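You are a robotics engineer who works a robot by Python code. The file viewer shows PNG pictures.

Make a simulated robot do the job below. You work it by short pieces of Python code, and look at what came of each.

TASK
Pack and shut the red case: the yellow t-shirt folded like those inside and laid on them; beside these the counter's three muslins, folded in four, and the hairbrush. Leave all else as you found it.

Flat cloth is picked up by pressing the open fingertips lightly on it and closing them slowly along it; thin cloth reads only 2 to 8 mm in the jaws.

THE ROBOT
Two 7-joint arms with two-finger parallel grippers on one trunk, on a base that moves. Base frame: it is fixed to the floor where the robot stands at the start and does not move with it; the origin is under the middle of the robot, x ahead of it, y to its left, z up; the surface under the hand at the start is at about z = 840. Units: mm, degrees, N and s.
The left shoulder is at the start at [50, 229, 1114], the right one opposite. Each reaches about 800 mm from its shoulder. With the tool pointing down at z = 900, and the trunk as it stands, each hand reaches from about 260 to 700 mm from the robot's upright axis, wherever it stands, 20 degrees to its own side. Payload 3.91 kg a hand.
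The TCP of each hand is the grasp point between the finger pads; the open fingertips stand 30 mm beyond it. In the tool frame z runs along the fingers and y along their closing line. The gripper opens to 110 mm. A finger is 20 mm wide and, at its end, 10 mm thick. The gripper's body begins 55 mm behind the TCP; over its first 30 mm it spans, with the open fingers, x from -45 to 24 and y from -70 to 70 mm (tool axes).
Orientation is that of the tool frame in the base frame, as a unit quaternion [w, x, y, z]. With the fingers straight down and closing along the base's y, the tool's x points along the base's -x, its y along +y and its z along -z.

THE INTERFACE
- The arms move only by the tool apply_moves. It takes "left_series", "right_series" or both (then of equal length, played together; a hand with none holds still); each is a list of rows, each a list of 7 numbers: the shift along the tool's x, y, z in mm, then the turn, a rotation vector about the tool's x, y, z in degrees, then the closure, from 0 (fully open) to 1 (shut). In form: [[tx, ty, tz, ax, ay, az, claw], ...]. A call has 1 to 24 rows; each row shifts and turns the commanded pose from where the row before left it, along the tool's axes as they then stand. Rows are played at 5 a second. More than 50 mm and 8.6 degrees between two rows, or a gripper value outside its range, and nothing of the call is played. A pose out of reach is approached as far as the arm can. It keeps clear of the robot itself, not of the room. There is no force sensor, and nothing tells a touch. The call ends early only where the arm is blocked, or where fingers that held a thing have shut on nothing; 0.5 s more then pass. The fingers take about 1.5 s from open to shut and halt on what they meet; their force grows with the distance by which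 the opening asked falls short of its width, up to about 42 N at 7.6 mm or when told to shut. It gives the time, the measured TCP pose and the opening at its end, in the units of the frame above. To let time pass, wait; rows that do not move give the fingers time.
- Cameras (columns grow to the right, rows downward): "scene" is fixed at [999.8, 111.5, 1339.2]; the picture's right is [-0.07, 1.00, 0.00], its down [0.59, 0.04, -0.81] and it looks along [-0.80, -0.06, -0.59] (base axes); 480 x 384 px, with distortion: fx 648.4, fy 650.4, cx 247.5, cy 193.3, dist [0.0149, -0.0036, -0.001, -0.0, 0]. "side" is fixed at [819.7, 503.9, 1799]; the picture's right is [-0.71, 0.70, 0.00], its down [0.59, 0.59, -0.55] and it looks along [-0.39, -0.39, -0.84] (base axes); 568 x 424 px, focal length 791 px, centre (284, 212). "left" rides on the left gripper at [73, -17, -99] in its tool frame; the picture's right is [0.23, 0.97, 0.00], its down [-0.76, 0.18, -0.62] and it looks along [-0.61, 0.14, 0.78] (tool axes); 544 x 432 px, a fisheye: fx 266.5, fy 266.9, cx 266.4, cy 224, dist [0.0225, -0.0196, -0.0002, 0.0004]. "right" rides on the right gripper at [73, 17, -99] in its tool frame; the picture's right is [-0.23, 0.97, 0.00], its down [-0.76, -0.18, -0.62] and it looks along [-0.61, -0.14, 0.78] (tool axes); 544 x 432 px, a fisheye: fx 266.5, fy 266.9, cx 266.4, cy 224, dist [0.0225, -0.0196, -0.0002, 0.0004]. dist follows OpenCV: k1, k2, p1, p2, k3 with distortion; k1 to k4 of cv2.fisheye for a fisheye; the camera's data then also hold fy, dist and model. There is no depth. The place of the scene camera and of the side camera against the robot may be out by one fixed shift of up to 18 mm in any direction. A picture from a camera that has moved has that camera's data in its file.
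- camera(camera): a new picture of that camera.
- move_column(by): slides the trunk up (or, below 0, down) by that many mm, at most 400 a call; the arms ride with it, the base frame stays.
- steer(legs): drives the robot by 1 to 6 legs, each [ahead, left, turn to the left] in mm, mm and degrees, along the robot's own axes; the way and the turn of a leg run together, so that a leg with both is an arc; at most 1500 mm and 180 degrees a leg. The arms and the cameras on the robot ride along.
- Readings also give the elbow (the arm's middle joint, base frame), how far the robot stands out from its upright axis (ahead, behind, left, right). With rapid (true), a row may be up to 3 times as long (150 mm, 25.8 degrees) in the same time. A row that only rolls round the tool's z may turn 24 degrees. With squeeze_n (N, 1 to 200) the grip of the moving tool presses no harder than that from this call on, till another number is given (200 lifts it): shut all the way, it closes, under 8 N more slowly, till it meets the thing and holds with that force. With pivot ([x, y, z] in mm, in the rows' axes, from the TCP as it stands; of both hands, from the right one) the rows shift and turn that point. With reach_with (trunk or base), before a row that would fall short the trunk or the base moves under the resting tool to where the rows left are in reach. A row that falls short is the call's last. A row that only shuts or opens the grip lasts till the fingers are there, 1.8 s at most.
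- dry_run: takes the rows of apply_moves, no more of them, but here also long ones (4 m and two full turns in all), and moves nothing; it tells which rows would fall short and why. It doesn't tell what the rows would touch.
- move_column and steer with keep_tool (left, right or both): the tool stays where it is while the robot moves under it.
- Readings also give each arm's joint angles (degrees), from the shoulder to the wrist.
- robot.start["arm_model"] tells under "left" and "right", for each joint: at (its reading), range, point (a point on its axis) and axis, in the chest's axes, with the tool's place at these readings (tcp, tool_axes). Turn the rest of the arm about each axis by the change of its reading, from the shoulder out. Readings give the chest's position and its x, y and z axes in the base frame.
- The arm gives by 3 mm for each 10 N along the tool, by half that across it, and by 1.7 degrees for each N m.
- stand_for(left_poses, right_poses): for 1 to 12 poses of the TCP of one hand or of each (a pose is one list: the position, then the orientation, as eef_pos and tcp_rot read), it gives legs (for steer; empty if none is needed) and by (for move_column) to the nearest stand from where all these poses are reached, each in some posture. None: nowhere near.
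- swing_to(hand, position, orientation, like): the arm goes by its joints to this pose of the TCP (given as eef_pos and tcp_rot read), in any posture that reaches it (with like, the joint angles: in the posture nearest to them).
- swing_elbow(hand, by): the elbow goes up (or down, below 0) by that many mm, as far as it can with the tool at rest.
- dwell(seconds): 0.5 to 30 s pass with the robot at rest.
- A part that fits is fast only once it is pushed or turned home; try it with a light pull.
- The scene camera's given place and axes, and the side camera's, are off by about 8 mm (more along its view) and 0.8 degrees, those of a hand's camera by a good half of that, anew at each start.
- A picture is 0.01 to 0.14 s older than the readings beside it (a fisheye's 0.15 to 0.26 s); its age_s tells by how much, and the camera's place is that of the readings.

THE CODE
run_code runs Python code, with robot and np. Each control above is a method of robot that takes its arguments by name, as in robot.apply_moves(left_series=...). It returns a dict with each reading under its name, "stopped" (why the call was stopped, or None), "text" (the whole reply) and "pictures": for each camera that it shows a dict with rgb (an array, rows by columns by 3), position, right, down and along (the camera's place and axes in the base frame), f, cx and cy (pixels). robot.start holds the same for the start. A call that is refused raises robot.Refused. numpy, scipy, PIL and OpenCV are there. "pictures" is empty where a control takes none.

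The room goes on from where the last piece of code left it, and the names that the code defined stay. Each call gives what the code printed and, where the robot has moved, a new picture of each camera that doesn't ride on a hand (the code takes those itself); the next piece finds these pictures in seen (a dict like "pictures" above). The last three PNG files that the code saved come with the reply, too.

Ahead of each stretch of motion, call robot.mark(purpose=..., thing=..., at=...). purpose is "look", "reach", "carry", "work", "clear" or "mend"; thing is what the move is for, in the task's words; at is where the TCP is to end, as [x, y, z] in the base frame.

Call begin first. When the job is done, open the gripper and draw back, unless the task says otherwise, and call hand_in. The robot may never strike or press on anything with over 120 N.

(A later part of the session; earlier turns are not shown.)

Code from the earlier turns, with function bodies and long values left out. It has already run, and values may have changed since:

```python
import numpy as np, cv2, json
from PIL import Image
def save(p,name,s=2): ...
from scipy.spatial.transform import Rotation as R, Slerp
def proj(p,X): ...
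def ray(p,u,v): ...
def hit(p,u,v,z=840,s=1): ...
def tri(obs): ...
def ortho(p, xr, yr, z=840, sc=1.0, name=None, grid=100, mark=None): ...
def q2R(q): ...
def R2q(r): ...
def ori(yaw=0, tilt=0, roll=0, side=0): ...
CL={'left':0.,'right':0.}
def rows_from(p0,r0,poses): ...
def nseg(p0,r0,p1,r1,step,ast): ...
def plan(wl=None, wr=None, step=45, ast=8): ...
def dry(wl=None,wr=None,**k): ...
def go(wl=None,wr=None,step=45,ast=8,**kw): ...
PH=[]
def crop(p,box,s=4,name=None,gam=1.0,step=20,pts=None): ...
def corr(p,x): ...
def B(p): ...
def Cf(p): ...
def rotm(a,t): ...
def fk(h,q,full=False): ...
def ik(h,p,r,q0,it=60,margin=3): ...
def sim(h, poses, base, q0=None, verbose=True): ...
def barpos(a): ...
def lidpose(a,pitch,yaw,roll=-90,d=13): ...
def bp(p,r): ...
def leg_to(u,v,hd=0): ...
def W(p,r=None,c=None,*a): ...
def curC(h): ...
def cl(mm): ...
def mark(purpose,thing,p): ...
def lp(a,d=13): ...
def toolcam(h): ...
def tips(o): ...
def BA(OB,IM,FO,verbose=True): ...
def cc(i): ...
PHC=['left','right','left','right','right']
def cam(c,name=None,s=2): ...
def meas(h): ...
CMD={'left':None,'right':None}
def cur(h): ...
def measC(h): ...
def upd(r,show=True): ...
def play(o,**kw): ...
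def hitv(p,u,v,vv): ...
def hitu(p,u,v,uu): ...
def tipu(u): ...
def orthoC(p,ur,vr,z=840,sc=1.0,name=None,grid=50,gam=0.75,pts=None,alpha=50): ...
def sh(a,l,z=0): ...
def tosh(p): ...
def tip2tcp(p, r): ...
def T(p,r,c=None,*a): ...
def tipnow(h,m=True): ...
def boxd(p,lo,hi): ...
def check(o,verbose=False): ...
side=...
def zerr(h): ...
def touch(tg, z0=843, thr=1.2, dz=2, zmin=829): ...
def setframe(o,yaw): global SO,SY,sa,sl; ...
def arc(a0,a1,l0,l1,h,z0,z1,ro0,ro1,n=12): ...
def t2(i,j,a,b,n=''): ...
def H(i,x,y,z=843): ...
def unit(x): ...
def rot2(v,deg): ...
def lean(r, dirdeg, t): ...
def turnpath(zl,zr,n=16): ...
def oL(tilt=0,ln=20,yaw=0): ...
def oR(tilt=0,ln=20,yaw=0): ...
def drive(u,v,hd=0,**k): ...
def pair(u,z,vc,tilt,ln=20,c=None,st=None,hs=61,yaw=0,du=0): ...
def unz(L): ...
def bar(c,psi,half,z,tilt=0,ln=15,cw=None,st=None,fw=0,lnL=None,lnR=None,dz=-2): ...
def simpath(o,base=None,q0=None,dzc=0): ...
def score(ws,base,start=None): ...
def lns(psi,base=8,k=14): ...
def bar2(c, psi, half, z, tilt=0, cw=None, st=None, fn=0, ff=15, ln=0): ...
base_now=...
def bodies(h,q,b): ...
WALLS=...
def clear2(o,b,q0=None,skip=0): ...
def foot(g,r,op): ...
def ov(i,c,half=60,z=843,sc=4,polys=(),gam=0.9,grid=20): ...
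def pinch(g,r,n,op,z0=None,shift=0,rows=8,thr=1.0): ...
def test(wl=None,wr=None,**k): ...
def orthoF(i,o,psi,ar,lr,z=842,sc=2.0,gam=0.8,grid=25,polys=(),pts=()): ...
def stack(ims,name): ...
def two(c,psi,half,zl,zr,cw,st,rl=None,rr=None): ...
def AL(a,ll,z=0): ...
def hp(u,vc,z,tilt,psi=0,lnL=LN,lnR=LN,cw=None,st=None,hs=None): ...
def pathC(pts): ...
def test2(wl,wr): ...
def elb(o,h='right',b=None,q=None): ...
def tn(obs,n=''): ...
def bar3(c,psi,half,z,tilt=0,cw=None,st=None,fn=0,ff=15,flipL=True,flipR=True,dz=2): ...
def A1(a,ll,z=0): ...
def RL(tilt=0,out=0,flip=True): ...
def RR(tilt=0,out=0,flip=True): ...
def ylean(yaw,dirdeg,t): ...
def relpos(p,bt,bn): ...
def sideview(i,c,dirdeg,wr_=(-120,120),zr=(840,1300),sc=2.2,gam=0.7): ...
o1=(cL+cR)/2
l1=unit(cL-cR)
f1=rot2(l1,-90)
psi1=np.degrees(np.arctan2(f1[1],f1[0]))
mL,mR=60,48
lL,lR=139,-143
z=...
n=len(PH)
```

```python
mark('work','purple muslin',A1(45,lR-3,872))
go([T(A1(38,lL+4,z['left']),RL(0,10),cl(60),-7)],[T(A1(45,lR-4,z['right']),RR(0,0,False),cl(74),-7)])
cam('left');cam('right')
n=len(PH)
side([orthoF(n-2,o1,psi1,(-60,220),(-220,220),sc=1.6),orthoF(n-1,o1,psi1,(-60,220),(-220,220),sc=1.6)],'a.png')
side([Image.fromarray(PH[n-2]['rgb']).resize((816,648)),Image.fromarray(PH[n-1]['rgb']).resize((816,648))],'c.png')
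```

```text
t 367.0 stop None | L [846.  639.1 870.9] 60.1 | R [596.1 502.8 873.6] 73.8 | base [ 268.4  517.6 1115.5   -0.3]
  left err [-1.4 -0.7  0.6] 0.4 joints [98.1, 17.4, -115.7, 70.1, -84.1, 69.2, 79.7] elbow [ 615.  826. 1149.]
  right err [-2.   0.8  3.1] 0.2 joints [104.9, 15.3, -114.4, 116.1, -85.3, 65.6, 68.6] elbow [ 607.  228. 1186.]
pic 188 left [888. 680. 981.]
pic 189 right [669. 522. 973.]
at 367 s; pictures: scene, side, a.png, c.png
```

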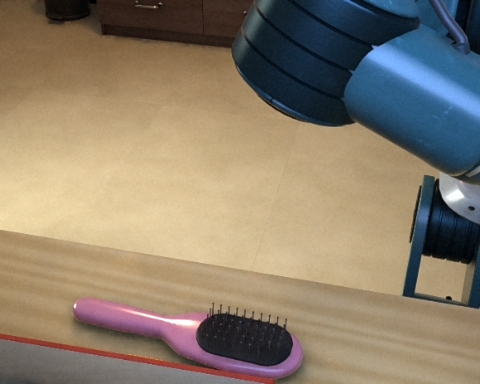

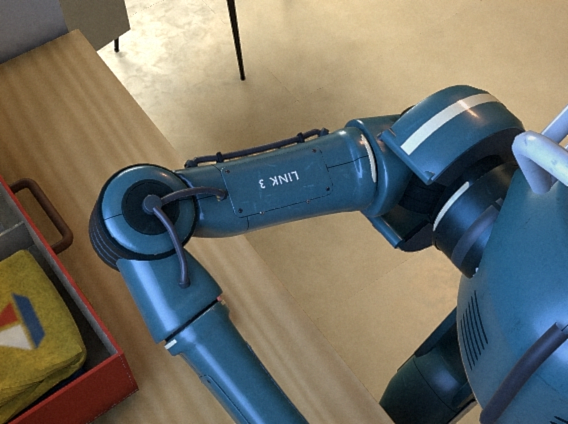

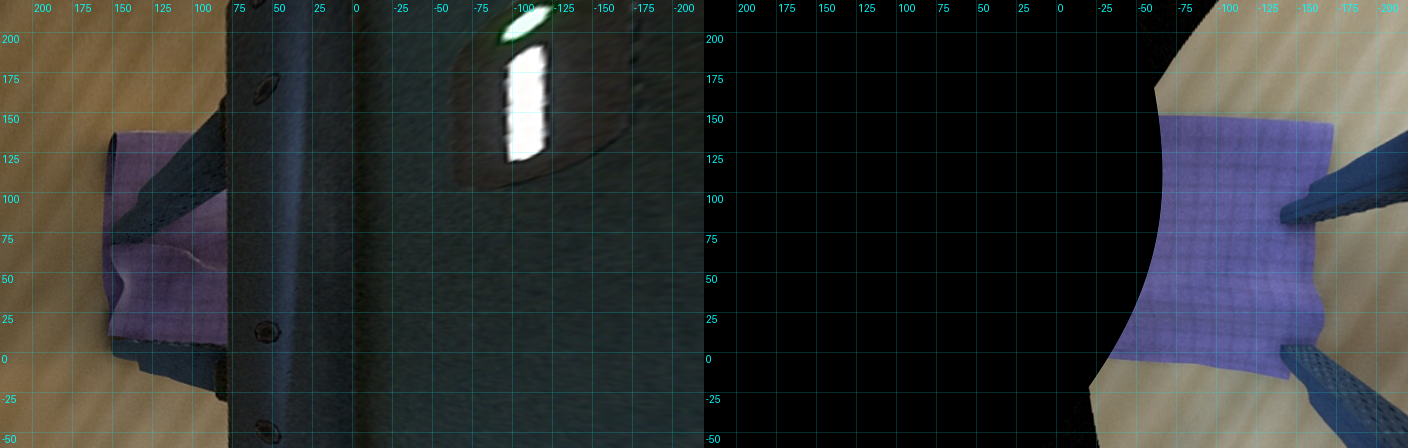

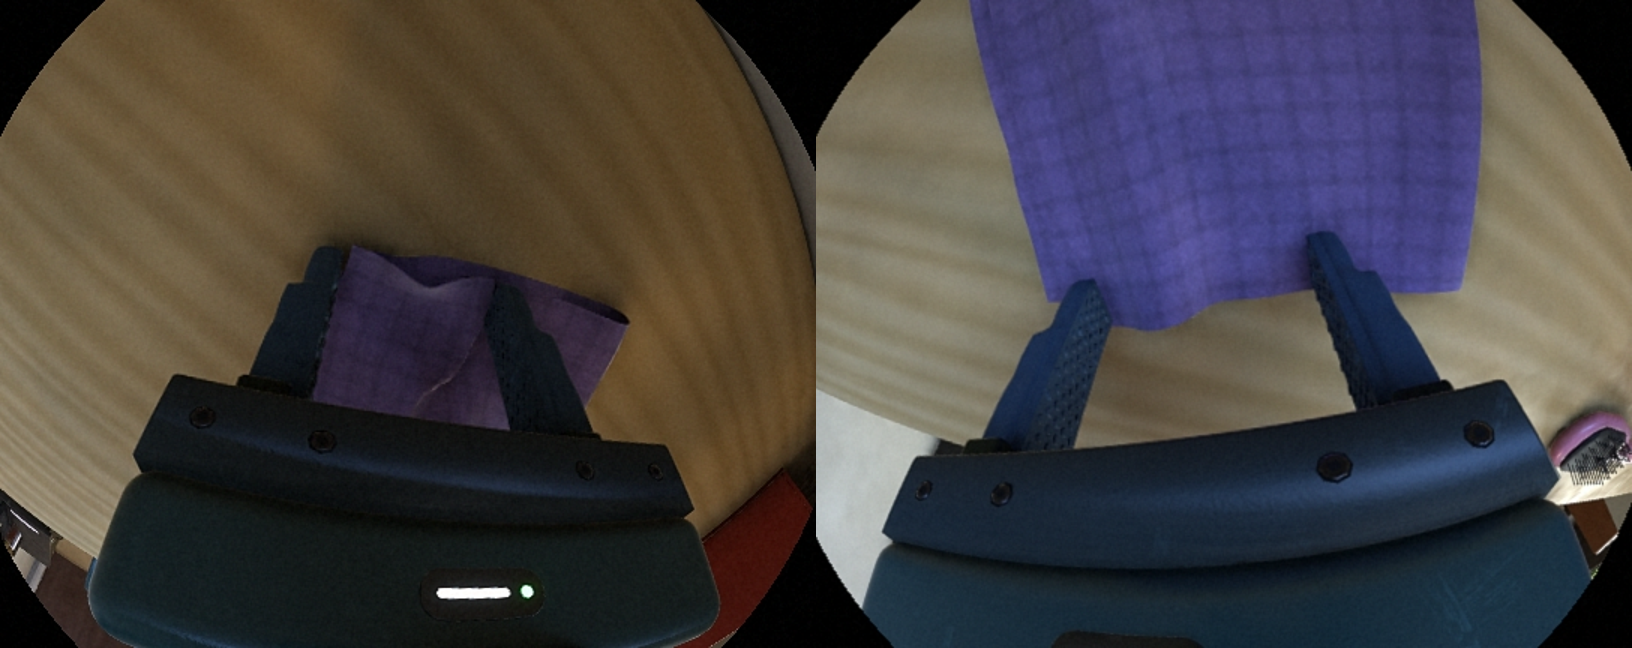

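```python
psi2=psi1+90; r2L=oL(0,22,psi2); r2R=oR(0,22,psi2)
from scipy.spatial.transform import Slerp
def mid(a,b,t=0.5): return Slerp([0,1],R.concatenate([a,b]))(t)
wl=[T(A1(38,lL+4,866),RL(0,10),cl(60),14),T(A1(2,85,905),mid(RL(0,10),r2L),cl(52)),T(A1(12,2,880),r2L,cl(48))]
wr=[T(A1(45,lR-4,870),RR(0,0,False),cl(74),14),T(A1(125,-100,905),mid(RR(0,0,False),r2R),cl(58)),T(A1(127,2,883),r2R,cl(48))]
print(np.degrees((RL(0,10).inv()*r2L).magnitude()),np.degrees((RR(0,0,False).inv()*r2R).magnitude()))
print(test2(wl,wr))
```

```text
90.62603758176813 92.08649003713961
{'left': {'ik': np.float64(0.2), 'm': [62, 41, 31, 29, 74, 43, 91]}, 'right': {'ik': np.float64(0.2), 'm': [62, 37, 33, 27, 79, 40, 102]}, 'apart': 37}
15 rows: every row is in reach
True
at 367 s; pictures: scene, side
```

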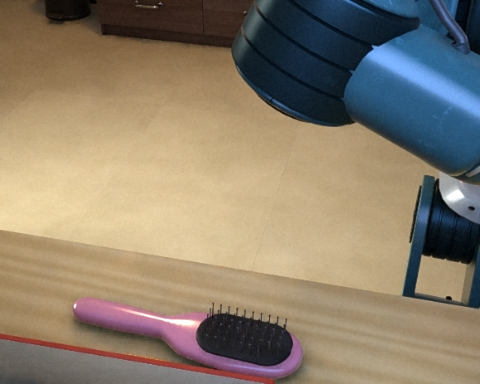

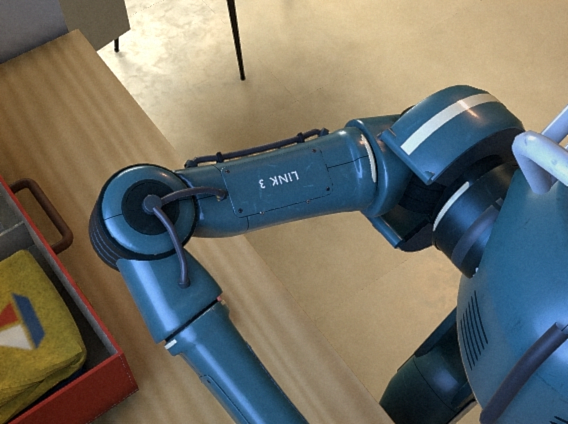

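```python
mark('reach','purple muslin',A1(12,2,905))
go(wl,wr)
cam('left');cam('right')
n=len(PH)
side([orthoF(n-2,o1,psi1,(-60,220),(-220,220),sc=1.6),orthoF(n-1,o1,psi1,(-60,220),(-220,220),sc=1.6)],'a.png')
side([Image.fromarray(PH[n-2]['rgb']).resize((816,648)),Image.fromarray(PH[n-1]['rgb']).resize((816,648))],'c.png')
```

```text
t 370.5 stop None | L [709.1 608.3 911.5] 48.6 | R [772.5 488.1 915. ] 48.1 | base [ 268.3  517.5 1115.3   -0.3]
  left err [-0.7 -1.8 -0.1] 0.4 joints [103.2, 40.5, -111.1, 112.8, -89.0, 52.8, 9.6] elbow [ 559.  938. 1165.]
  right err [-0.8  0.   0.4] 0.5 joints [90.7, 20.7, -95.8, 73.4, -66.8, 76.5, -69.1] elbow [ 608.  201. 1117.]
pic 190 left [ 739.  589. 1030.]
pic 191 right [ 774.  523. 1034.]
at 370 s; pictures: scene, side, a.png, c.png
```

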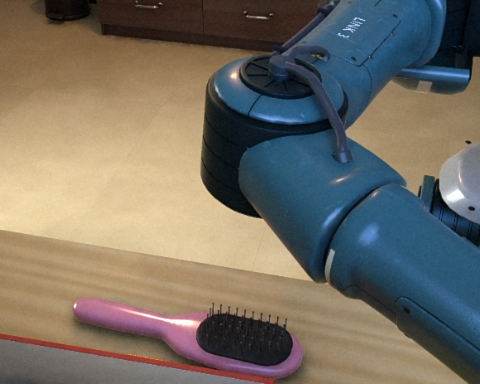

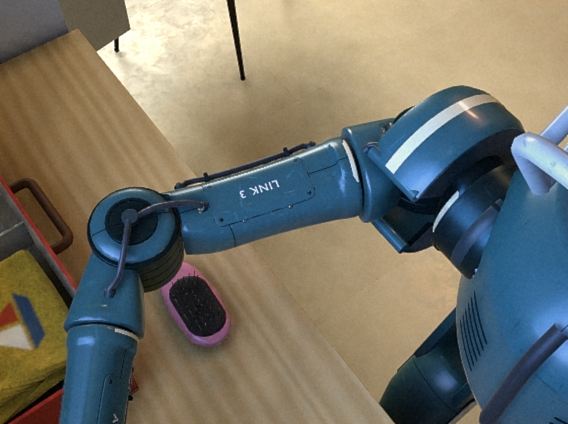

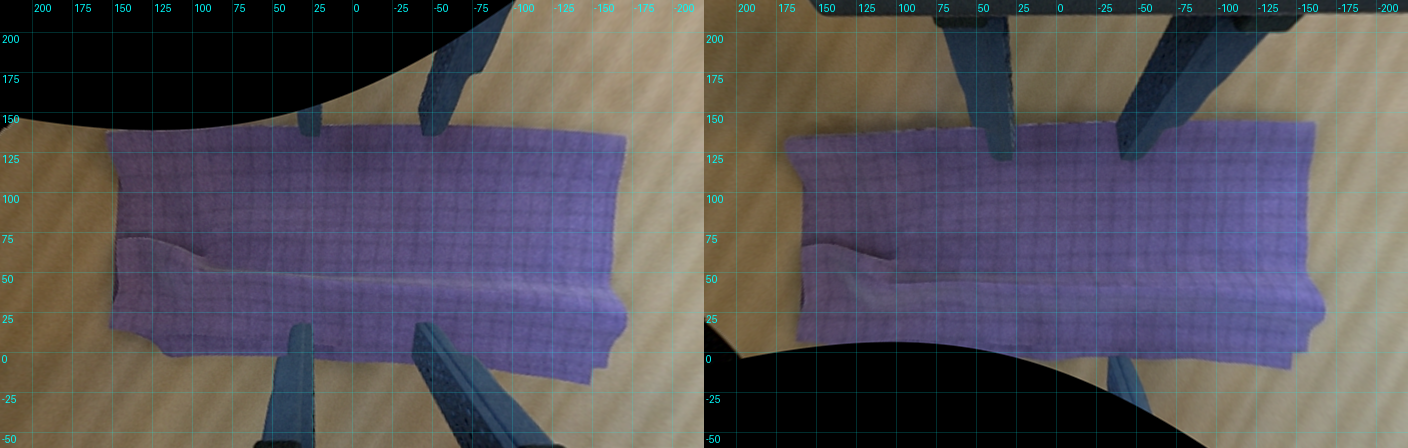

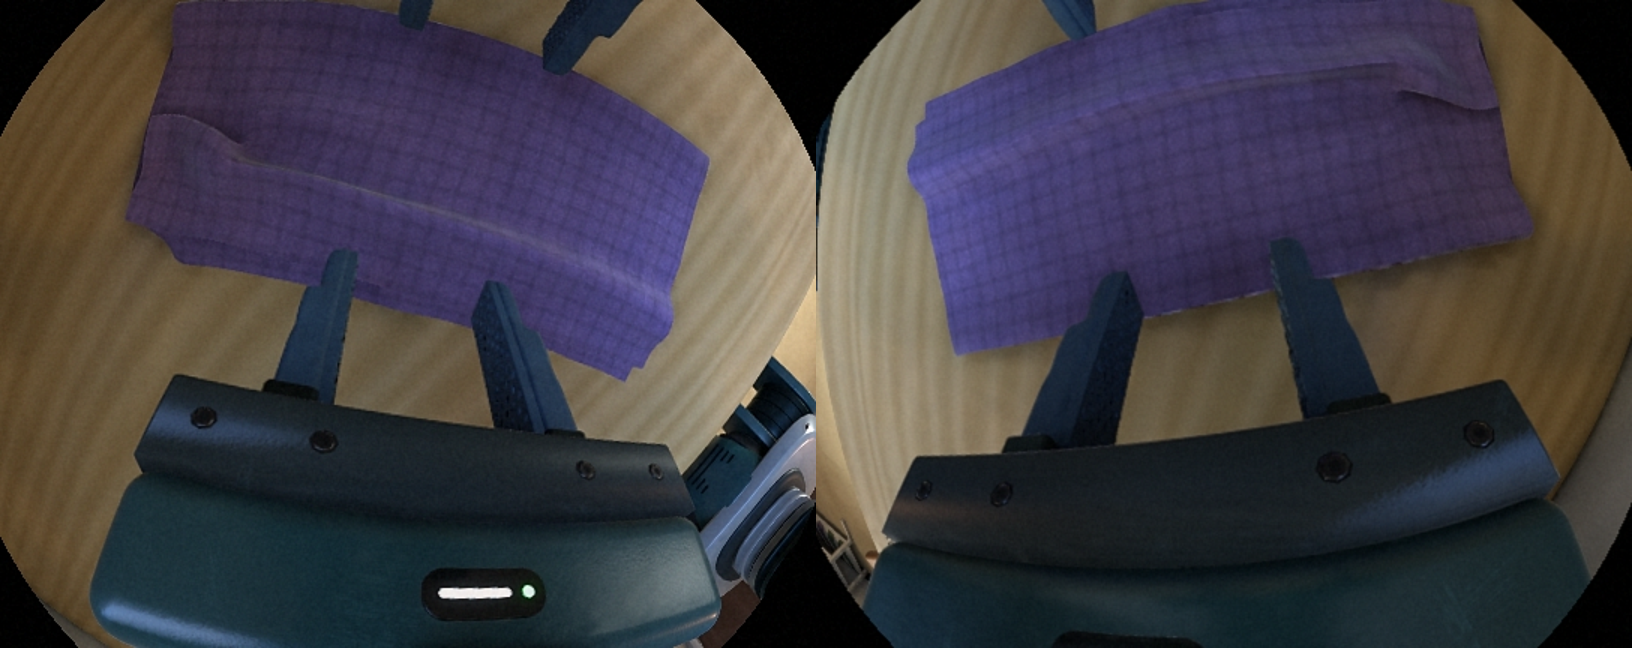

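```python
g={'left':A1(10,0),'right':A1(128,2)}; r={'left':r2L,'right':r2R}; nn={'left':l1,'right':l1}; op={'left':48,'right':48}
mark('reach','purple muslin',A1(10,0,868))
go([T(A1(10,0,852),r2L,cl(48),20)],[T(A1(128,2,855),r2R,cl(48),20)])
mark('work','purple muslin',A1(10,0,868))
z=pinch(g,r,nn,op,z0={'left':838.5,'right':841},rows=10)
cam('left');cam('right')
n=len(PH)
side([Image.fromarray(PH[n-2]['rgb']).resize((816,648)),Image.fromarray(PH[n-1]['rgb']).resize((816,648))],'c.png')
```

```text
t 371.4 stop None | L [706.5 609.1 883. ] 48.6 | R [773.3 487.3 886.6] 48.1 | base [ 268.4  517.6 1115.3   -0.3]
  left err [-0.6 -1.8 -0.6] 0.5 joints [100.0, 40.2, -112.8, 112.6, -93.2, 50.2, 11.0] elbow [ 563.  937. 1151.]
  right err [-0.5  0.1  0. ] 0.3 joints [88.0, 20.4, -96.8, 72.6, -68.5, 74.1, -70.1] elbow [ 608.  203. 1103.]
left cmd 838.5 give 2.6 tip [710.9 598.5 840.5] | right cmd 841 give 2.9 tip [768.1 497.2 843.9] | 
t 376.8 stop stopped in row 9 (right hand): the held thing left the tool; the commanded pose is now the measured one | L [706.2 608.9 872.6] 5.2 | R [772.7 486.6 875.9] 3.2 | base [ 268.4  517.6 1118.1   -0.3]
t: 376.8
left_eef_pos: [788.4, 497.8, 872.6]
left_tcp_rot: [0.113, 0.799, -0.57, 0.156]
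left_opening: 5.2
left_joint angles: [99.2, 39.6, -114.4, 112.1, -94.5, 48.3, 11.1]
left_elbow: [696.9, 840.0, 1150.0]
right_eef_pos: [836.1, 367.0, 875.9]
right_tcp_rot: [-0.158, 0.569, 0.8, 0.107]
right_opening: 3.2
right_joint angles: [87.3, 20.2, -98.1, 72.2, -68.5, 72.8, -70.8]
right_elbow: [632.0, 111.9, 1101.0]
left joints allow a turn about the tool's z of: [180.0, -160.0]
right joints allow a turn about the tool's z of: [260.0, -100.0]
trunk travel left (down, up): [-338.0, 165.0]
robot x, y, heading: [342.0, 472.2, -8.8]
stands out: [600.0, 300.0, 480.0, 380.0]
chest position: [337.7, 479.0, 1118.1]
chest axes: [[0.988, -0.1545, 0.0001], [0.1545, 0.988, 0.0], [-0.0001, 0.0, 1.0]]
stopped in row 9 (right hand): the held thing left the tool; the commanded pose is now the measured one
  left err [-1.  -2.   2.5] 0.3 joints [99.2, 39.6, -114.4, 112.1, -94.5, 48.3, 11.1] elbow [ 565.  934. 1150.]
  right err [-1.1 -0.7  3.3] 0.6 joints [87.3, 20.2, -98.1, 72.2, -68.5, 72.8, -70.8] elbow [ 609.  204. 1101.]
Traceback (most recent call last):
  File "code166", line 5, in <module>
    z=pinch(g,r,nn,op,z0={'left':838.5,'right':841},rows=10)
  File "code92", line 7, in pinch
    go(w.get('left'),w.get('right'))
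    ~~^^^^^^^^^^^^^^^^^^^^^^^^^^^^^^
  File "code3", line 64, in go
    def go(wl=None,wr=None,step=45,ast=8,**kw): return play(plan(wl,wr,step,ast),**kw)
                                                       ~~~~^^^^^^^^^^^^^^^^^^^^^^^^^^^
  File "code18", line 29, in play
    if not ok: raise RuntimeError('move ended early')
               ^^^^^^^^^^^^^^^^^^^^^^^^^^^^^^^^^^^^^^
RuntimeError: move ended early
at 377 s; pictures: scene, side
```

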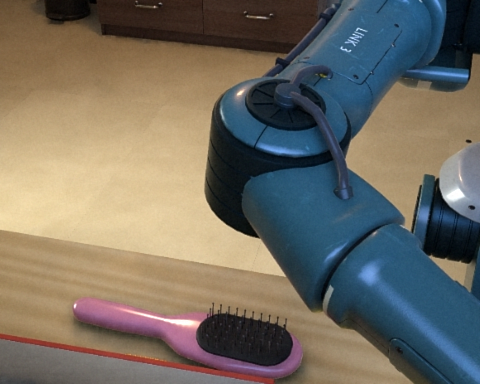

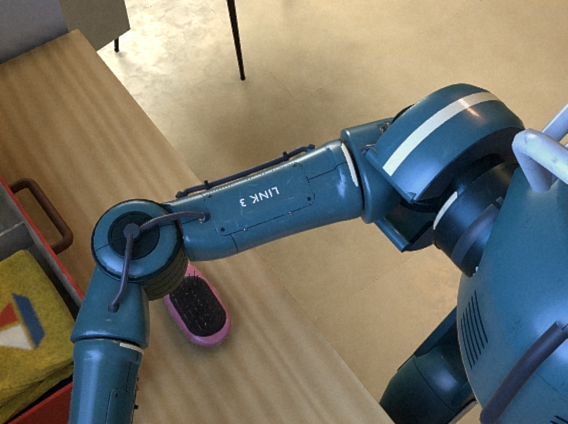

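```python
cam('left');cam('right')
n=len(PH)
side([orthoF(n-2,o1,psi1,(-60,220),(-220,220),sc=1.6),orthoF(n-1,o1,psi1,(-60,220),(-220,220),sc=1.6)],'a.png')
side([Image.fromarray(PH[n-2]['rgb']).resize((1088,864)),Image.fromarray(PH[n-1]['rgb']).resize((1088,864))],'c.png')
print(CMD)
```

```text
pic 192 left [736. 590. 992.]
pic 193 right [775. 523. 994.]
{'left': None, 'right': None}
at 377 s; pictures: a.png
```

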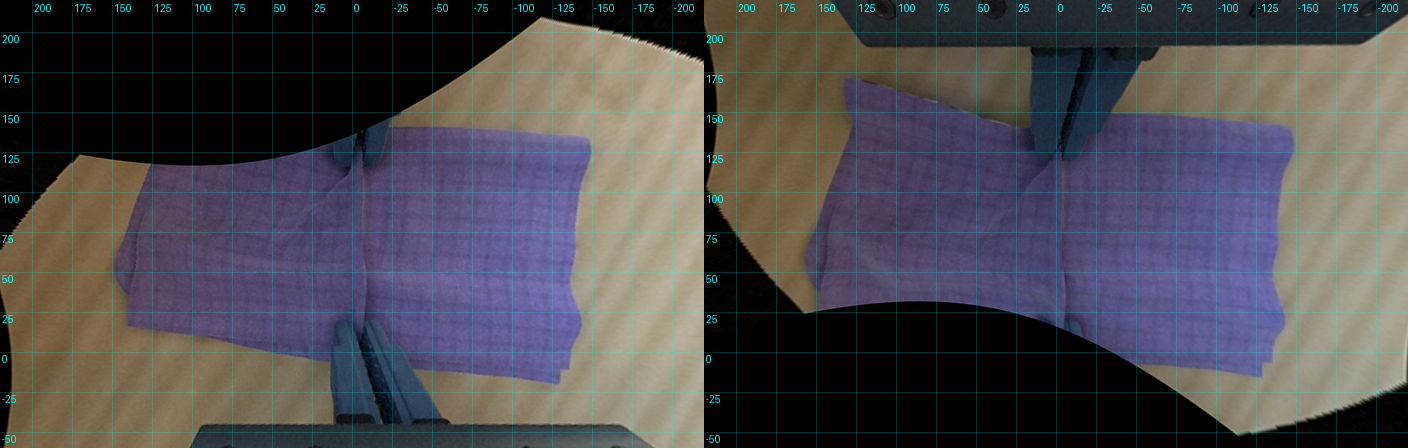

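```python
side([Image.fromarray(PH[192]['rgb']).resize((816,648)),Image.fromarray(PH[193]['rgb']).resize((816,648))],'c.png')
def cr(i,box,s=4,gam=0.7):
    a=((PH[i]['rgb']/255.)**gam*255).astype(np.uint8); im=Image.fromarray(a).crop(box); return im.resize((im.width*s,im.height*s),Image.BICUBIC)
side([cr(192,(200,110,380,270)),cr(193,(160,110,340,270))],'b.png')
print(CL)
```

```text
{'left': 1.0, 'right': 1.0}
at 377 s; pictures: c.png, b.png
```

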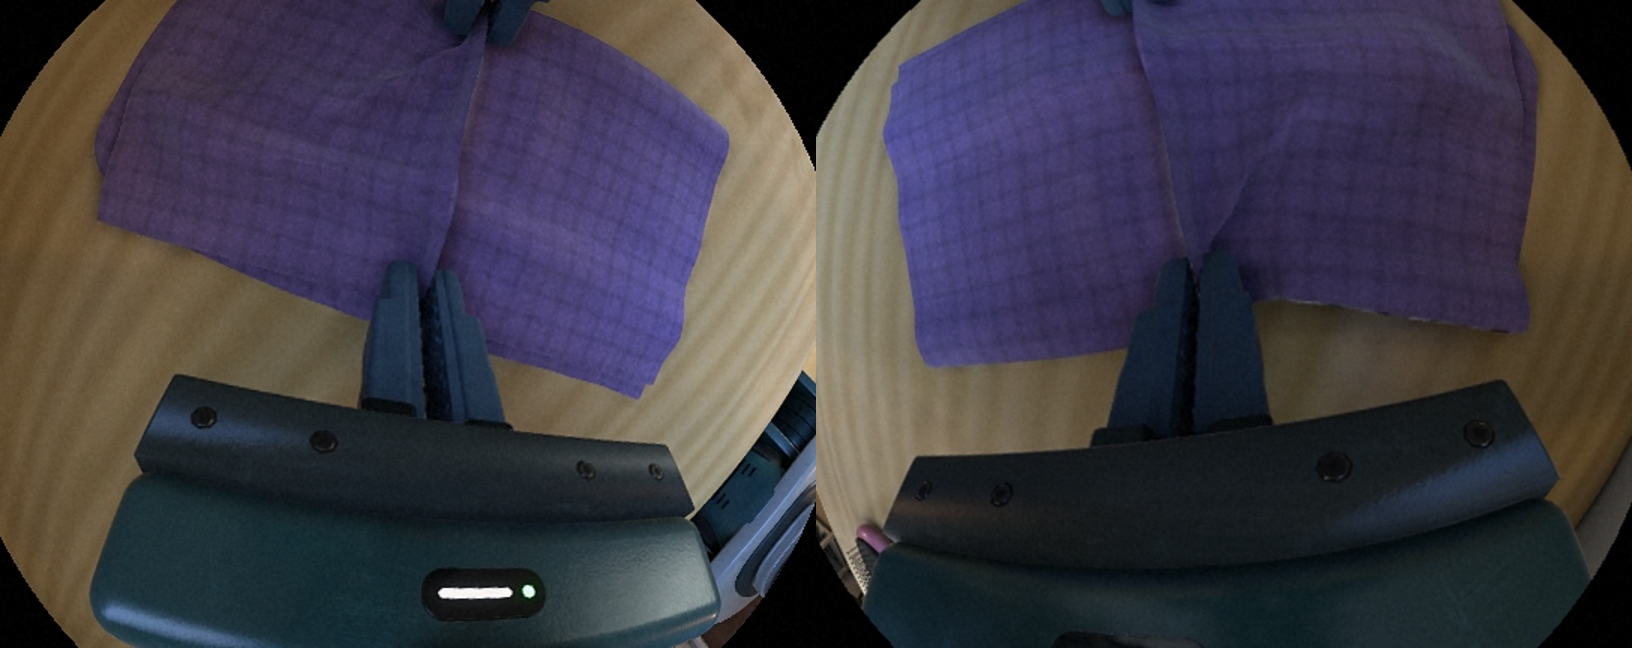

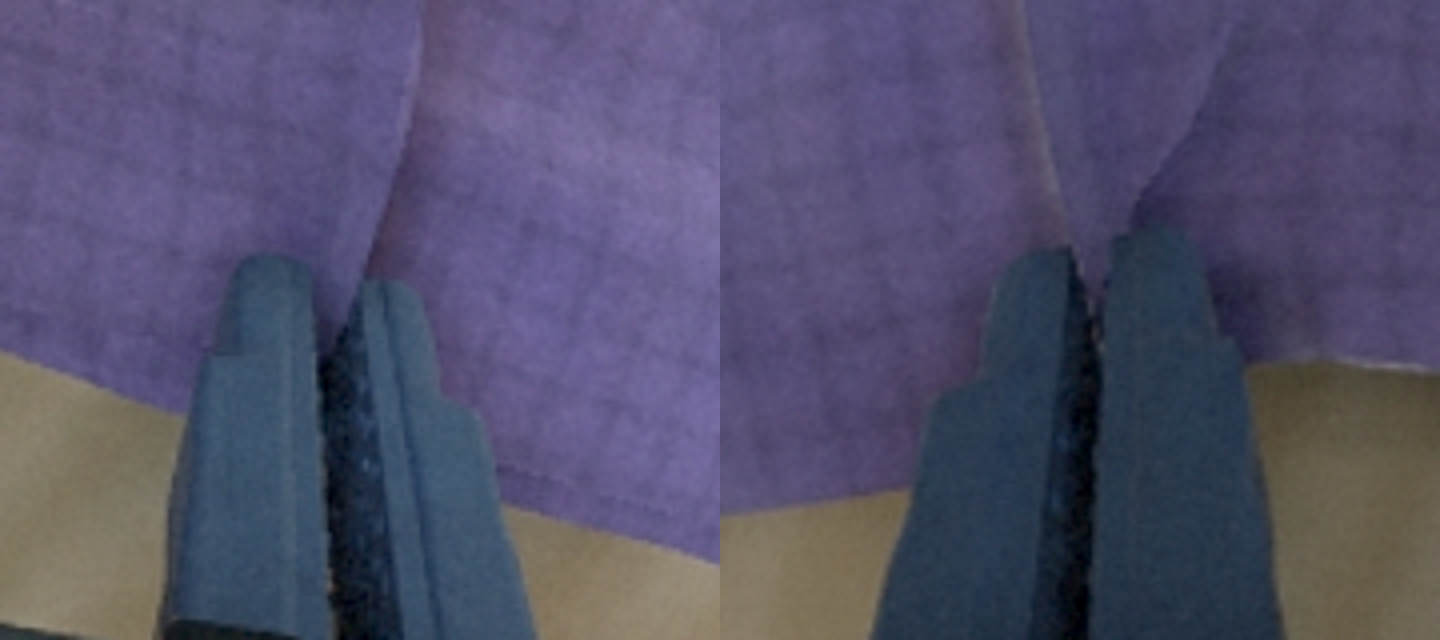

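```python
HS=59; c=A1(69,1)
w=[hp(c[0],c[1],842,0,psi2,22,22,cw=1.0,st=-3),hp(c[0],c[1],880,0,psi2,22,22,st=20),hp(c[0],c[1],930,0,psi2,22,22,st=25)]
wl,wr=unz(w)
print([ (Cf(x[0]).round(1)) for x in wl],[ (Cf(x[0]).round(1)) for x in wr], measC('left')[0],measC('right')[0])
```

```text
[array([708. , 611.4, 873.6]), array([708. , 611.4, 911.6]), array([708. , 611.4, 961.6])] [array([772.9, 486.8, 876.6]), array([772.9, 486.8, 914.6]), array([772.9, 486.8, 964.6])] [706.16058181 608.86503652 872.6       ] [772.67010947 486.5522705  875.9       ]
at 377 s; pictures: none, as the robot has not moved
```

```python
mark('work','purple muslin',A1(10,0,960))
w=[hp(c[0],c[1],841,0,psi2,22,22,cw=1.0,st=-1),hp(c[0],c[1],841,0,psi2,22,22,cw=1.0,st=-2),hp(c[0],c[1],880,0,psi2,22,22,st=20),hp(c[0],c[1],1000,0,psi2,22,22,st=30)]
wl,wr=unz(w)
print(test2(wl,wr))
go(wl,wr)
cam('left');cam('right')
n=len(PH)
side([Image.fromarray(PH[n-2]['rgb']).resize((816,648)),Image.fromarray(PH[n-1]['rgb']).resize((816,648))],'c.png')
```

```text
{'left': {'ik': np.float64(0.2), 'm': [54, 64, 32, 29, 69, 49, 161]}, 'right': {'ik': np.float64(0.2), 'm': [68, 43, 48, 68, 94, 28, 102]}, 'apart': 40}
9 rows: every row is in reach
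True
t 379.7 stop None | L [ 708.5  612.4 1031.2] 2.0 | R [ 773.2  486.4 1034.6] 2.9 | base [ 268.4  517.6 1119.    -0.3]
  left err [ 0.5  1.1 -0.4] 0.2 joints [114.5, 42.0, -103.0, 110.9, -73.5, 65.1, 4.6] elbow [ 539.  944. 1216.]
  right err [ 0.3 -0.3  0. ] 0.3 joints [101.0, 20.2, -90.7, 71.3, -61.1, 87.3, -66.1] elbow [ 603.  204. 1175.]
pic 194 left [ 738.  593. 1150.]
pic 195 right [ 774.  522. 1152.]
at 381 s; pictures: scene, side, c.png
```

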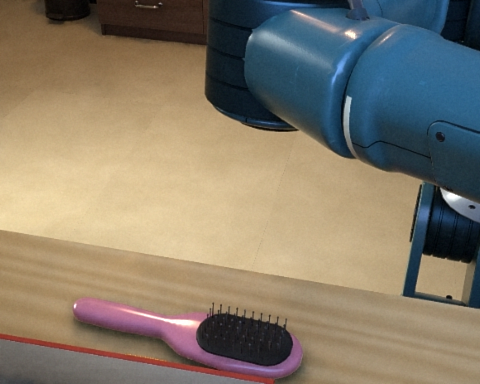

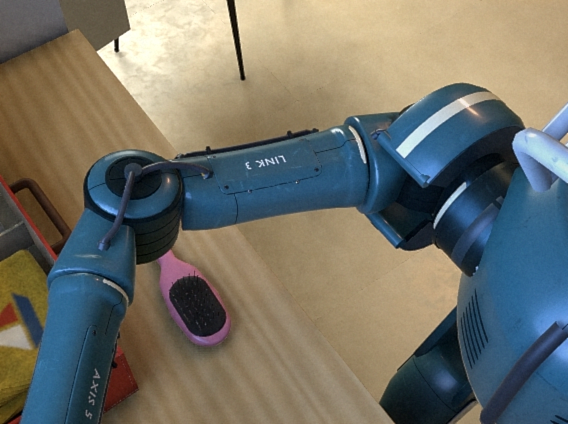

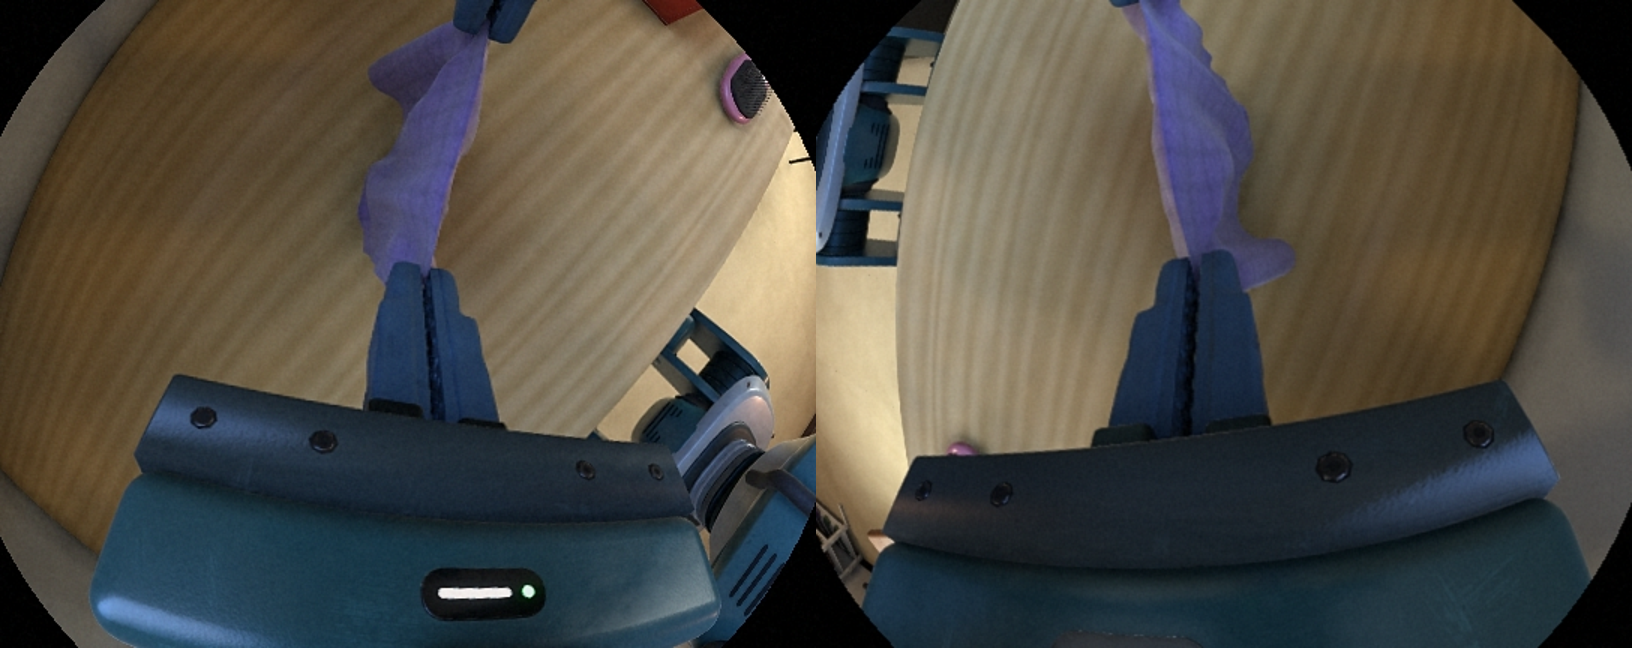

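```python
HS=60.5
b0=base_now(); BC=(280,187,1115,-15); cs=relpos((625,-128),BC,b0); md=(c+cs)/2
w=[hp(md[0],md[1],1100,-8,20,27,17,st=40),hp(cs[0],cs[1],1122,-15,15,31,13,st=40)]
wl,wr=unz(w)
print(c,md,cs)
print(test2(wl,wr))
print(WALLS)
```

```text
[740.43735071 549.06193655   0.        ] [711.26314965 424.7415973    0.        ] [682.08894859 300.42125804   0.        ]
{'left': {'ik': np.float64(0.0), 'm': [52, 30, 46, 34, 94, 45, 167]}, 'right': {'ik': np.float64(0.2), 'm': [38, 46, 31, 66, 104, 3, 102]}, 'apart': 40}
9 rows: every row is in reach
True
{'front': ((660, -315, 840), (682, 228, 956)), 'rightw': ((660, -316, 840), (978, -303, 956)), 'back': ((956, -315, 840), (980, 228, 956)), 'div': ((670, -44, 840), (970, 226, 905)), 'lid': ((972, -315, 950), (1040, 228, 1290)), 'room': ((445, -900, 0), (1100, -378, 2500))}
at 381 s; pictures: scene, side
```

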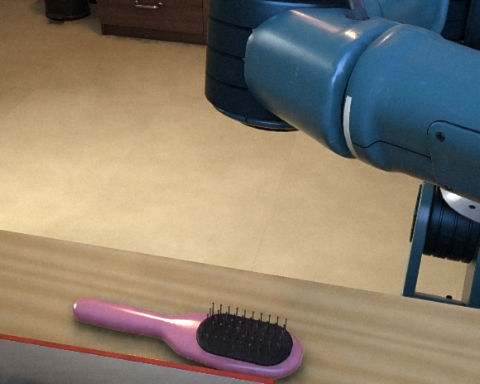

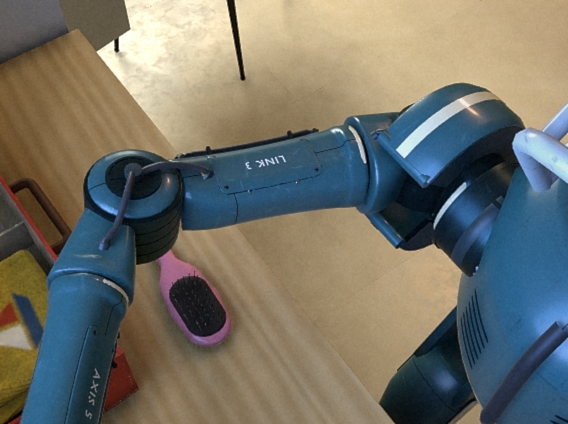

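```python
mark('carry','purple muslin',[838,-82,915])
go(wl,wr)
drive(280,187,-15)
cam('left');cam('right')
n=len(PH)
side([Image.fromarray(PH[n-2]['rgb']).resize((816,648)),Image.fromarray(PH[n-1]['rgb']).resize((816,648))],'c.png')
print(tipnow('left'),tipnow('right'))
```

```text
t 383.7 stop None | L [ 668.4  375.1 1154.1] 2.0 | R [ 706.6  237.  1157.5] 2.9 | base [ 268.3  517.5 1118.1   -0.3]
  left err [-0.5 -0.4 -0.3] 0.3 joints [115.5, 5.8, -87.2, 78.8, -52.9, 68.1, 4.1] elbow [ 595.  762. 1252.]
  right err [-0.2 -0.5 -0.5] 0.5 joints [129.5, 44.2, -113.2, 74.6, -47.3, 113.4, -70.4] elbow [ 497.   90. 1262.]
t 387.2 stop None | L [ 629.2  -52.5 1153.6] 1.8 | R [ 630.4 -196.1 1156.8] 2.9 | base [ 276.5  196.  1118.2  -15.4]
pic 196 left [ 678.  -62. 1268.]
pic 197 right [ 676. -146. 1262.]
[ 622.6823903   -67.97266401 1121.19178962] [ 622.95263026 -189.15845435 1123.79246437]
at 388 s; pictures: scene, side, c.png
```

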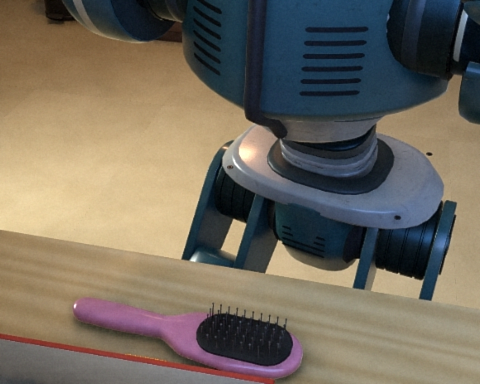

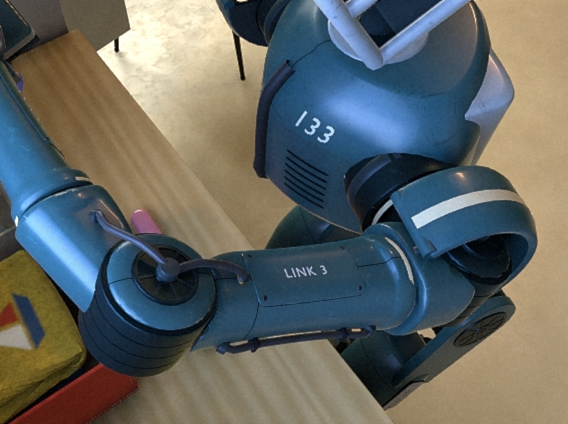

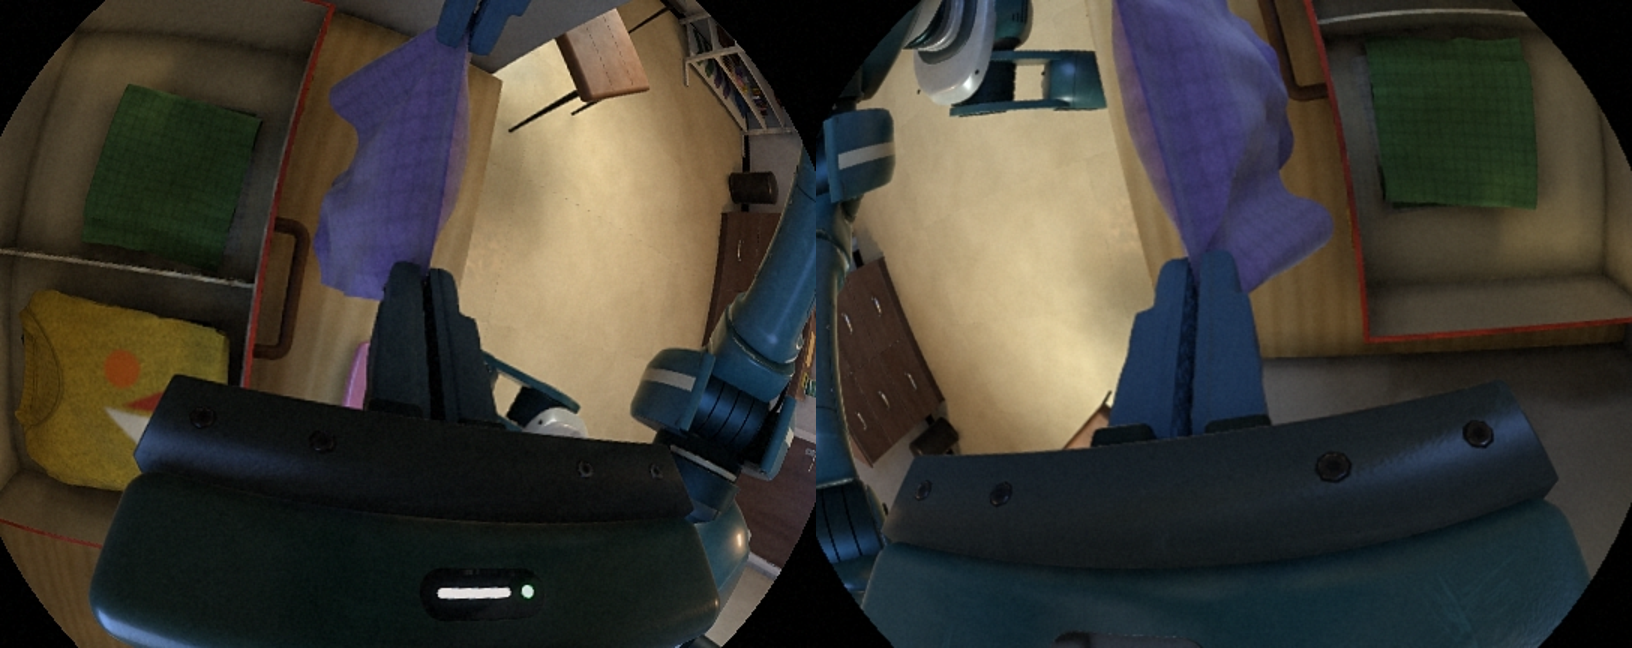

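```python
for i in range(120,198):
    p=Cf(PH[i]['position'])
    if p[2]>1200 and p[1]<0: print(i,PHC[i],p.round())
side([cr(196,(180,0,370,220),4,0.6),cr(197,(180,0,370,220),4,0.6)],'b.png')
```

```text
196 left [ 678.  -62. 1268.]
197 right [ 676. -146. 1262.]
at 388 s; pictures: b.png
```

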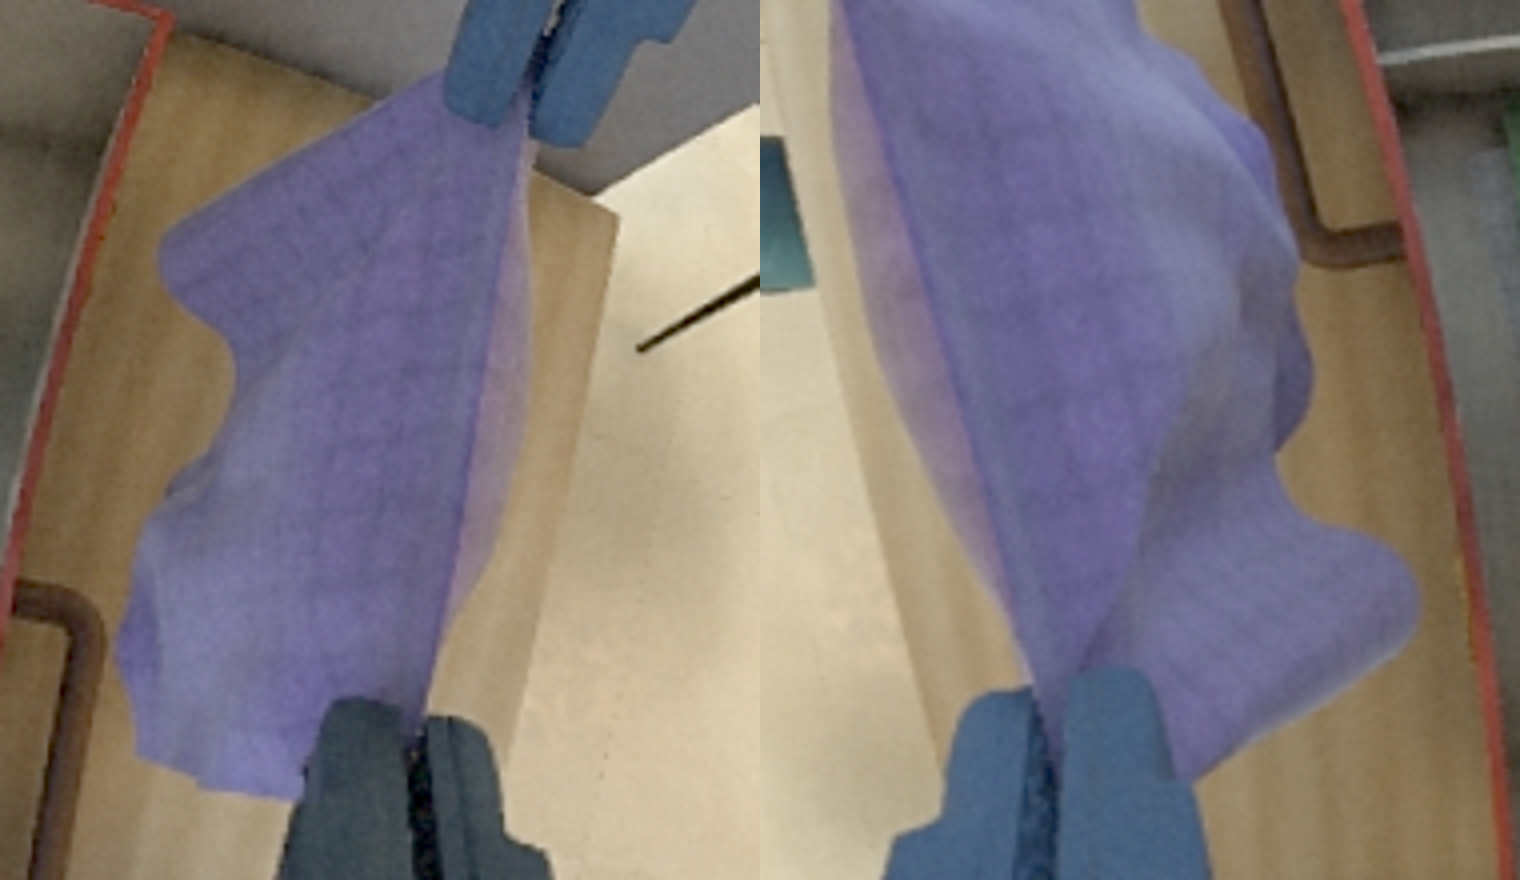

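```python
side([orthoF(196,(0,0),0,(620,1000),(-340,20),z=866,sc=1.8,gam=0.6),orthoF(197,(0,0),0,(620,1000),(-340,20),z=866,sc=1.8,gam=0.6)],'a.png')
VC=-142
w2=[hp(635,-131,1075,-18,0,31,13,st=25),hp(720,-140,1025,-10,0,28,15,st=25),hp(790,VC,946,0,1,24,18,st=25),hp(838,VC,886,7,1.5,22,18,st=20)]
wl,wr=unz(w2); print(test2(wl,wr))
```

```text
{'left': {'ik': np.float64(0.0), 'front': 58, 'back': 59, 'div': 38, 'lid': 75, 'm': [57, 14, 41, 38, 91, 46, 144]}, 'right': {'ik': np.float64(0.1), 'front': 67, 'rightw': 28, 'back': 54, 'lid': 69, 'room': 48, 'm': [43, 44, 31, 28, 110, 3, 68]}, 'apart': 33}
15 rows: every row is in reach
True
at 388 s; pictures: scene, side, a.png
```

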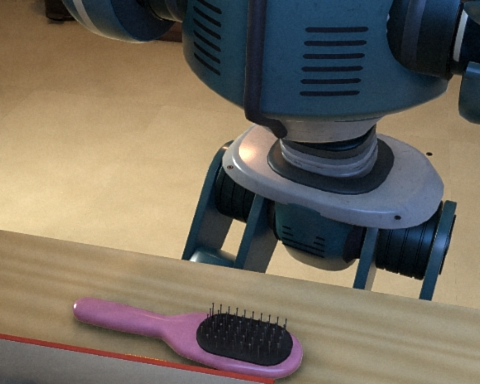

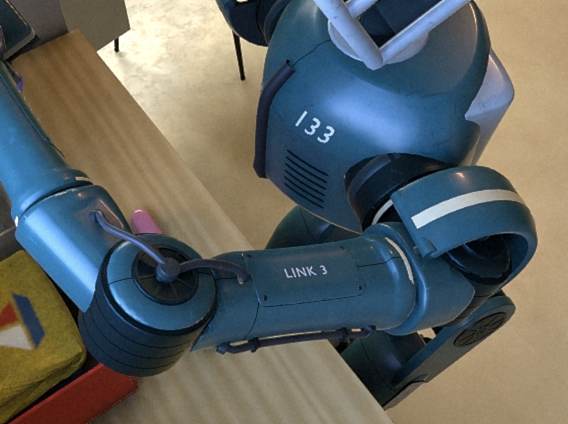

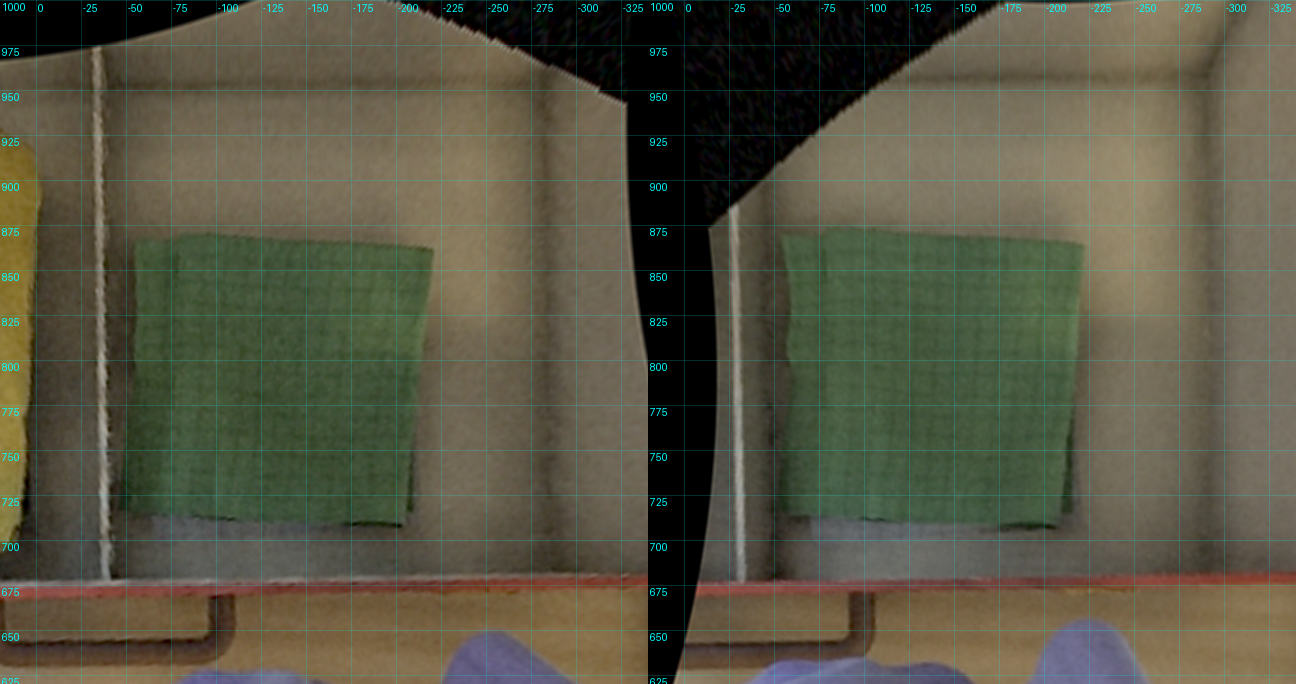

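```python
VC=-140
w2=[hp(635,-131,1075,-18,0,31,13,st=25),hp(720,-139,1025,-10,0,28,15,st=25),hp(790,VC,946,0,1,24,18,st=25),hp(838,VC,886,7,1.5,22,18,st=20)]
wl,wr=unz(w2)
mark('carry','purple muslin',[838,-80,915])
go(wl,wr)
cam('left');cam('right')
n=len(PH)
side([Image.fromarray(PH[n-2]['rgb']).resize((816,648)),Image.fromarray(PH[n-1]['rgb']).resize((816,648))],'c.png')
side([orthoF(n-2,(0,0),0,(620,1000),(-340,20),z=874,sc=1.8,gam=0.6),orthoF(n-1,(0,0),0,(620,1000),(-340,20),z=874,sc=1.8,gam=0.6)],'a.png')
print(tipnow('left'),tipnow('right'))
```

```text
t 391.7 stop None | L [832.5 -67.  919.2] 1.8 | R [ 836.3 -208.6  921.7] 2.9 | base [ 276.6  196.5 1118.   -15.4]
  left err [-0.2  1.4  0.7] 0.3 joints [92.8, -8.5, -104.0, 40.9, -73.4, 60.1, -28.0] elbow [ 659.  261. 1128.]
  right err [-0.   1.3  0.1] 0.3 joints [93.0, 22.1, -107.6, 31.3, -55.4, 80.5, -102.6] elbow [ 522. -211. 1127.]
pic 198 left [ 837.  -98. 1039.]
pic 199 right [ 838. -169. 1040.]
[836.1106531  -78.06073109 886.66363327] [ 839.46522676 -199.22712241  889.10537493]
at 392 s; pictures: scene, side, c.png, a.png
```

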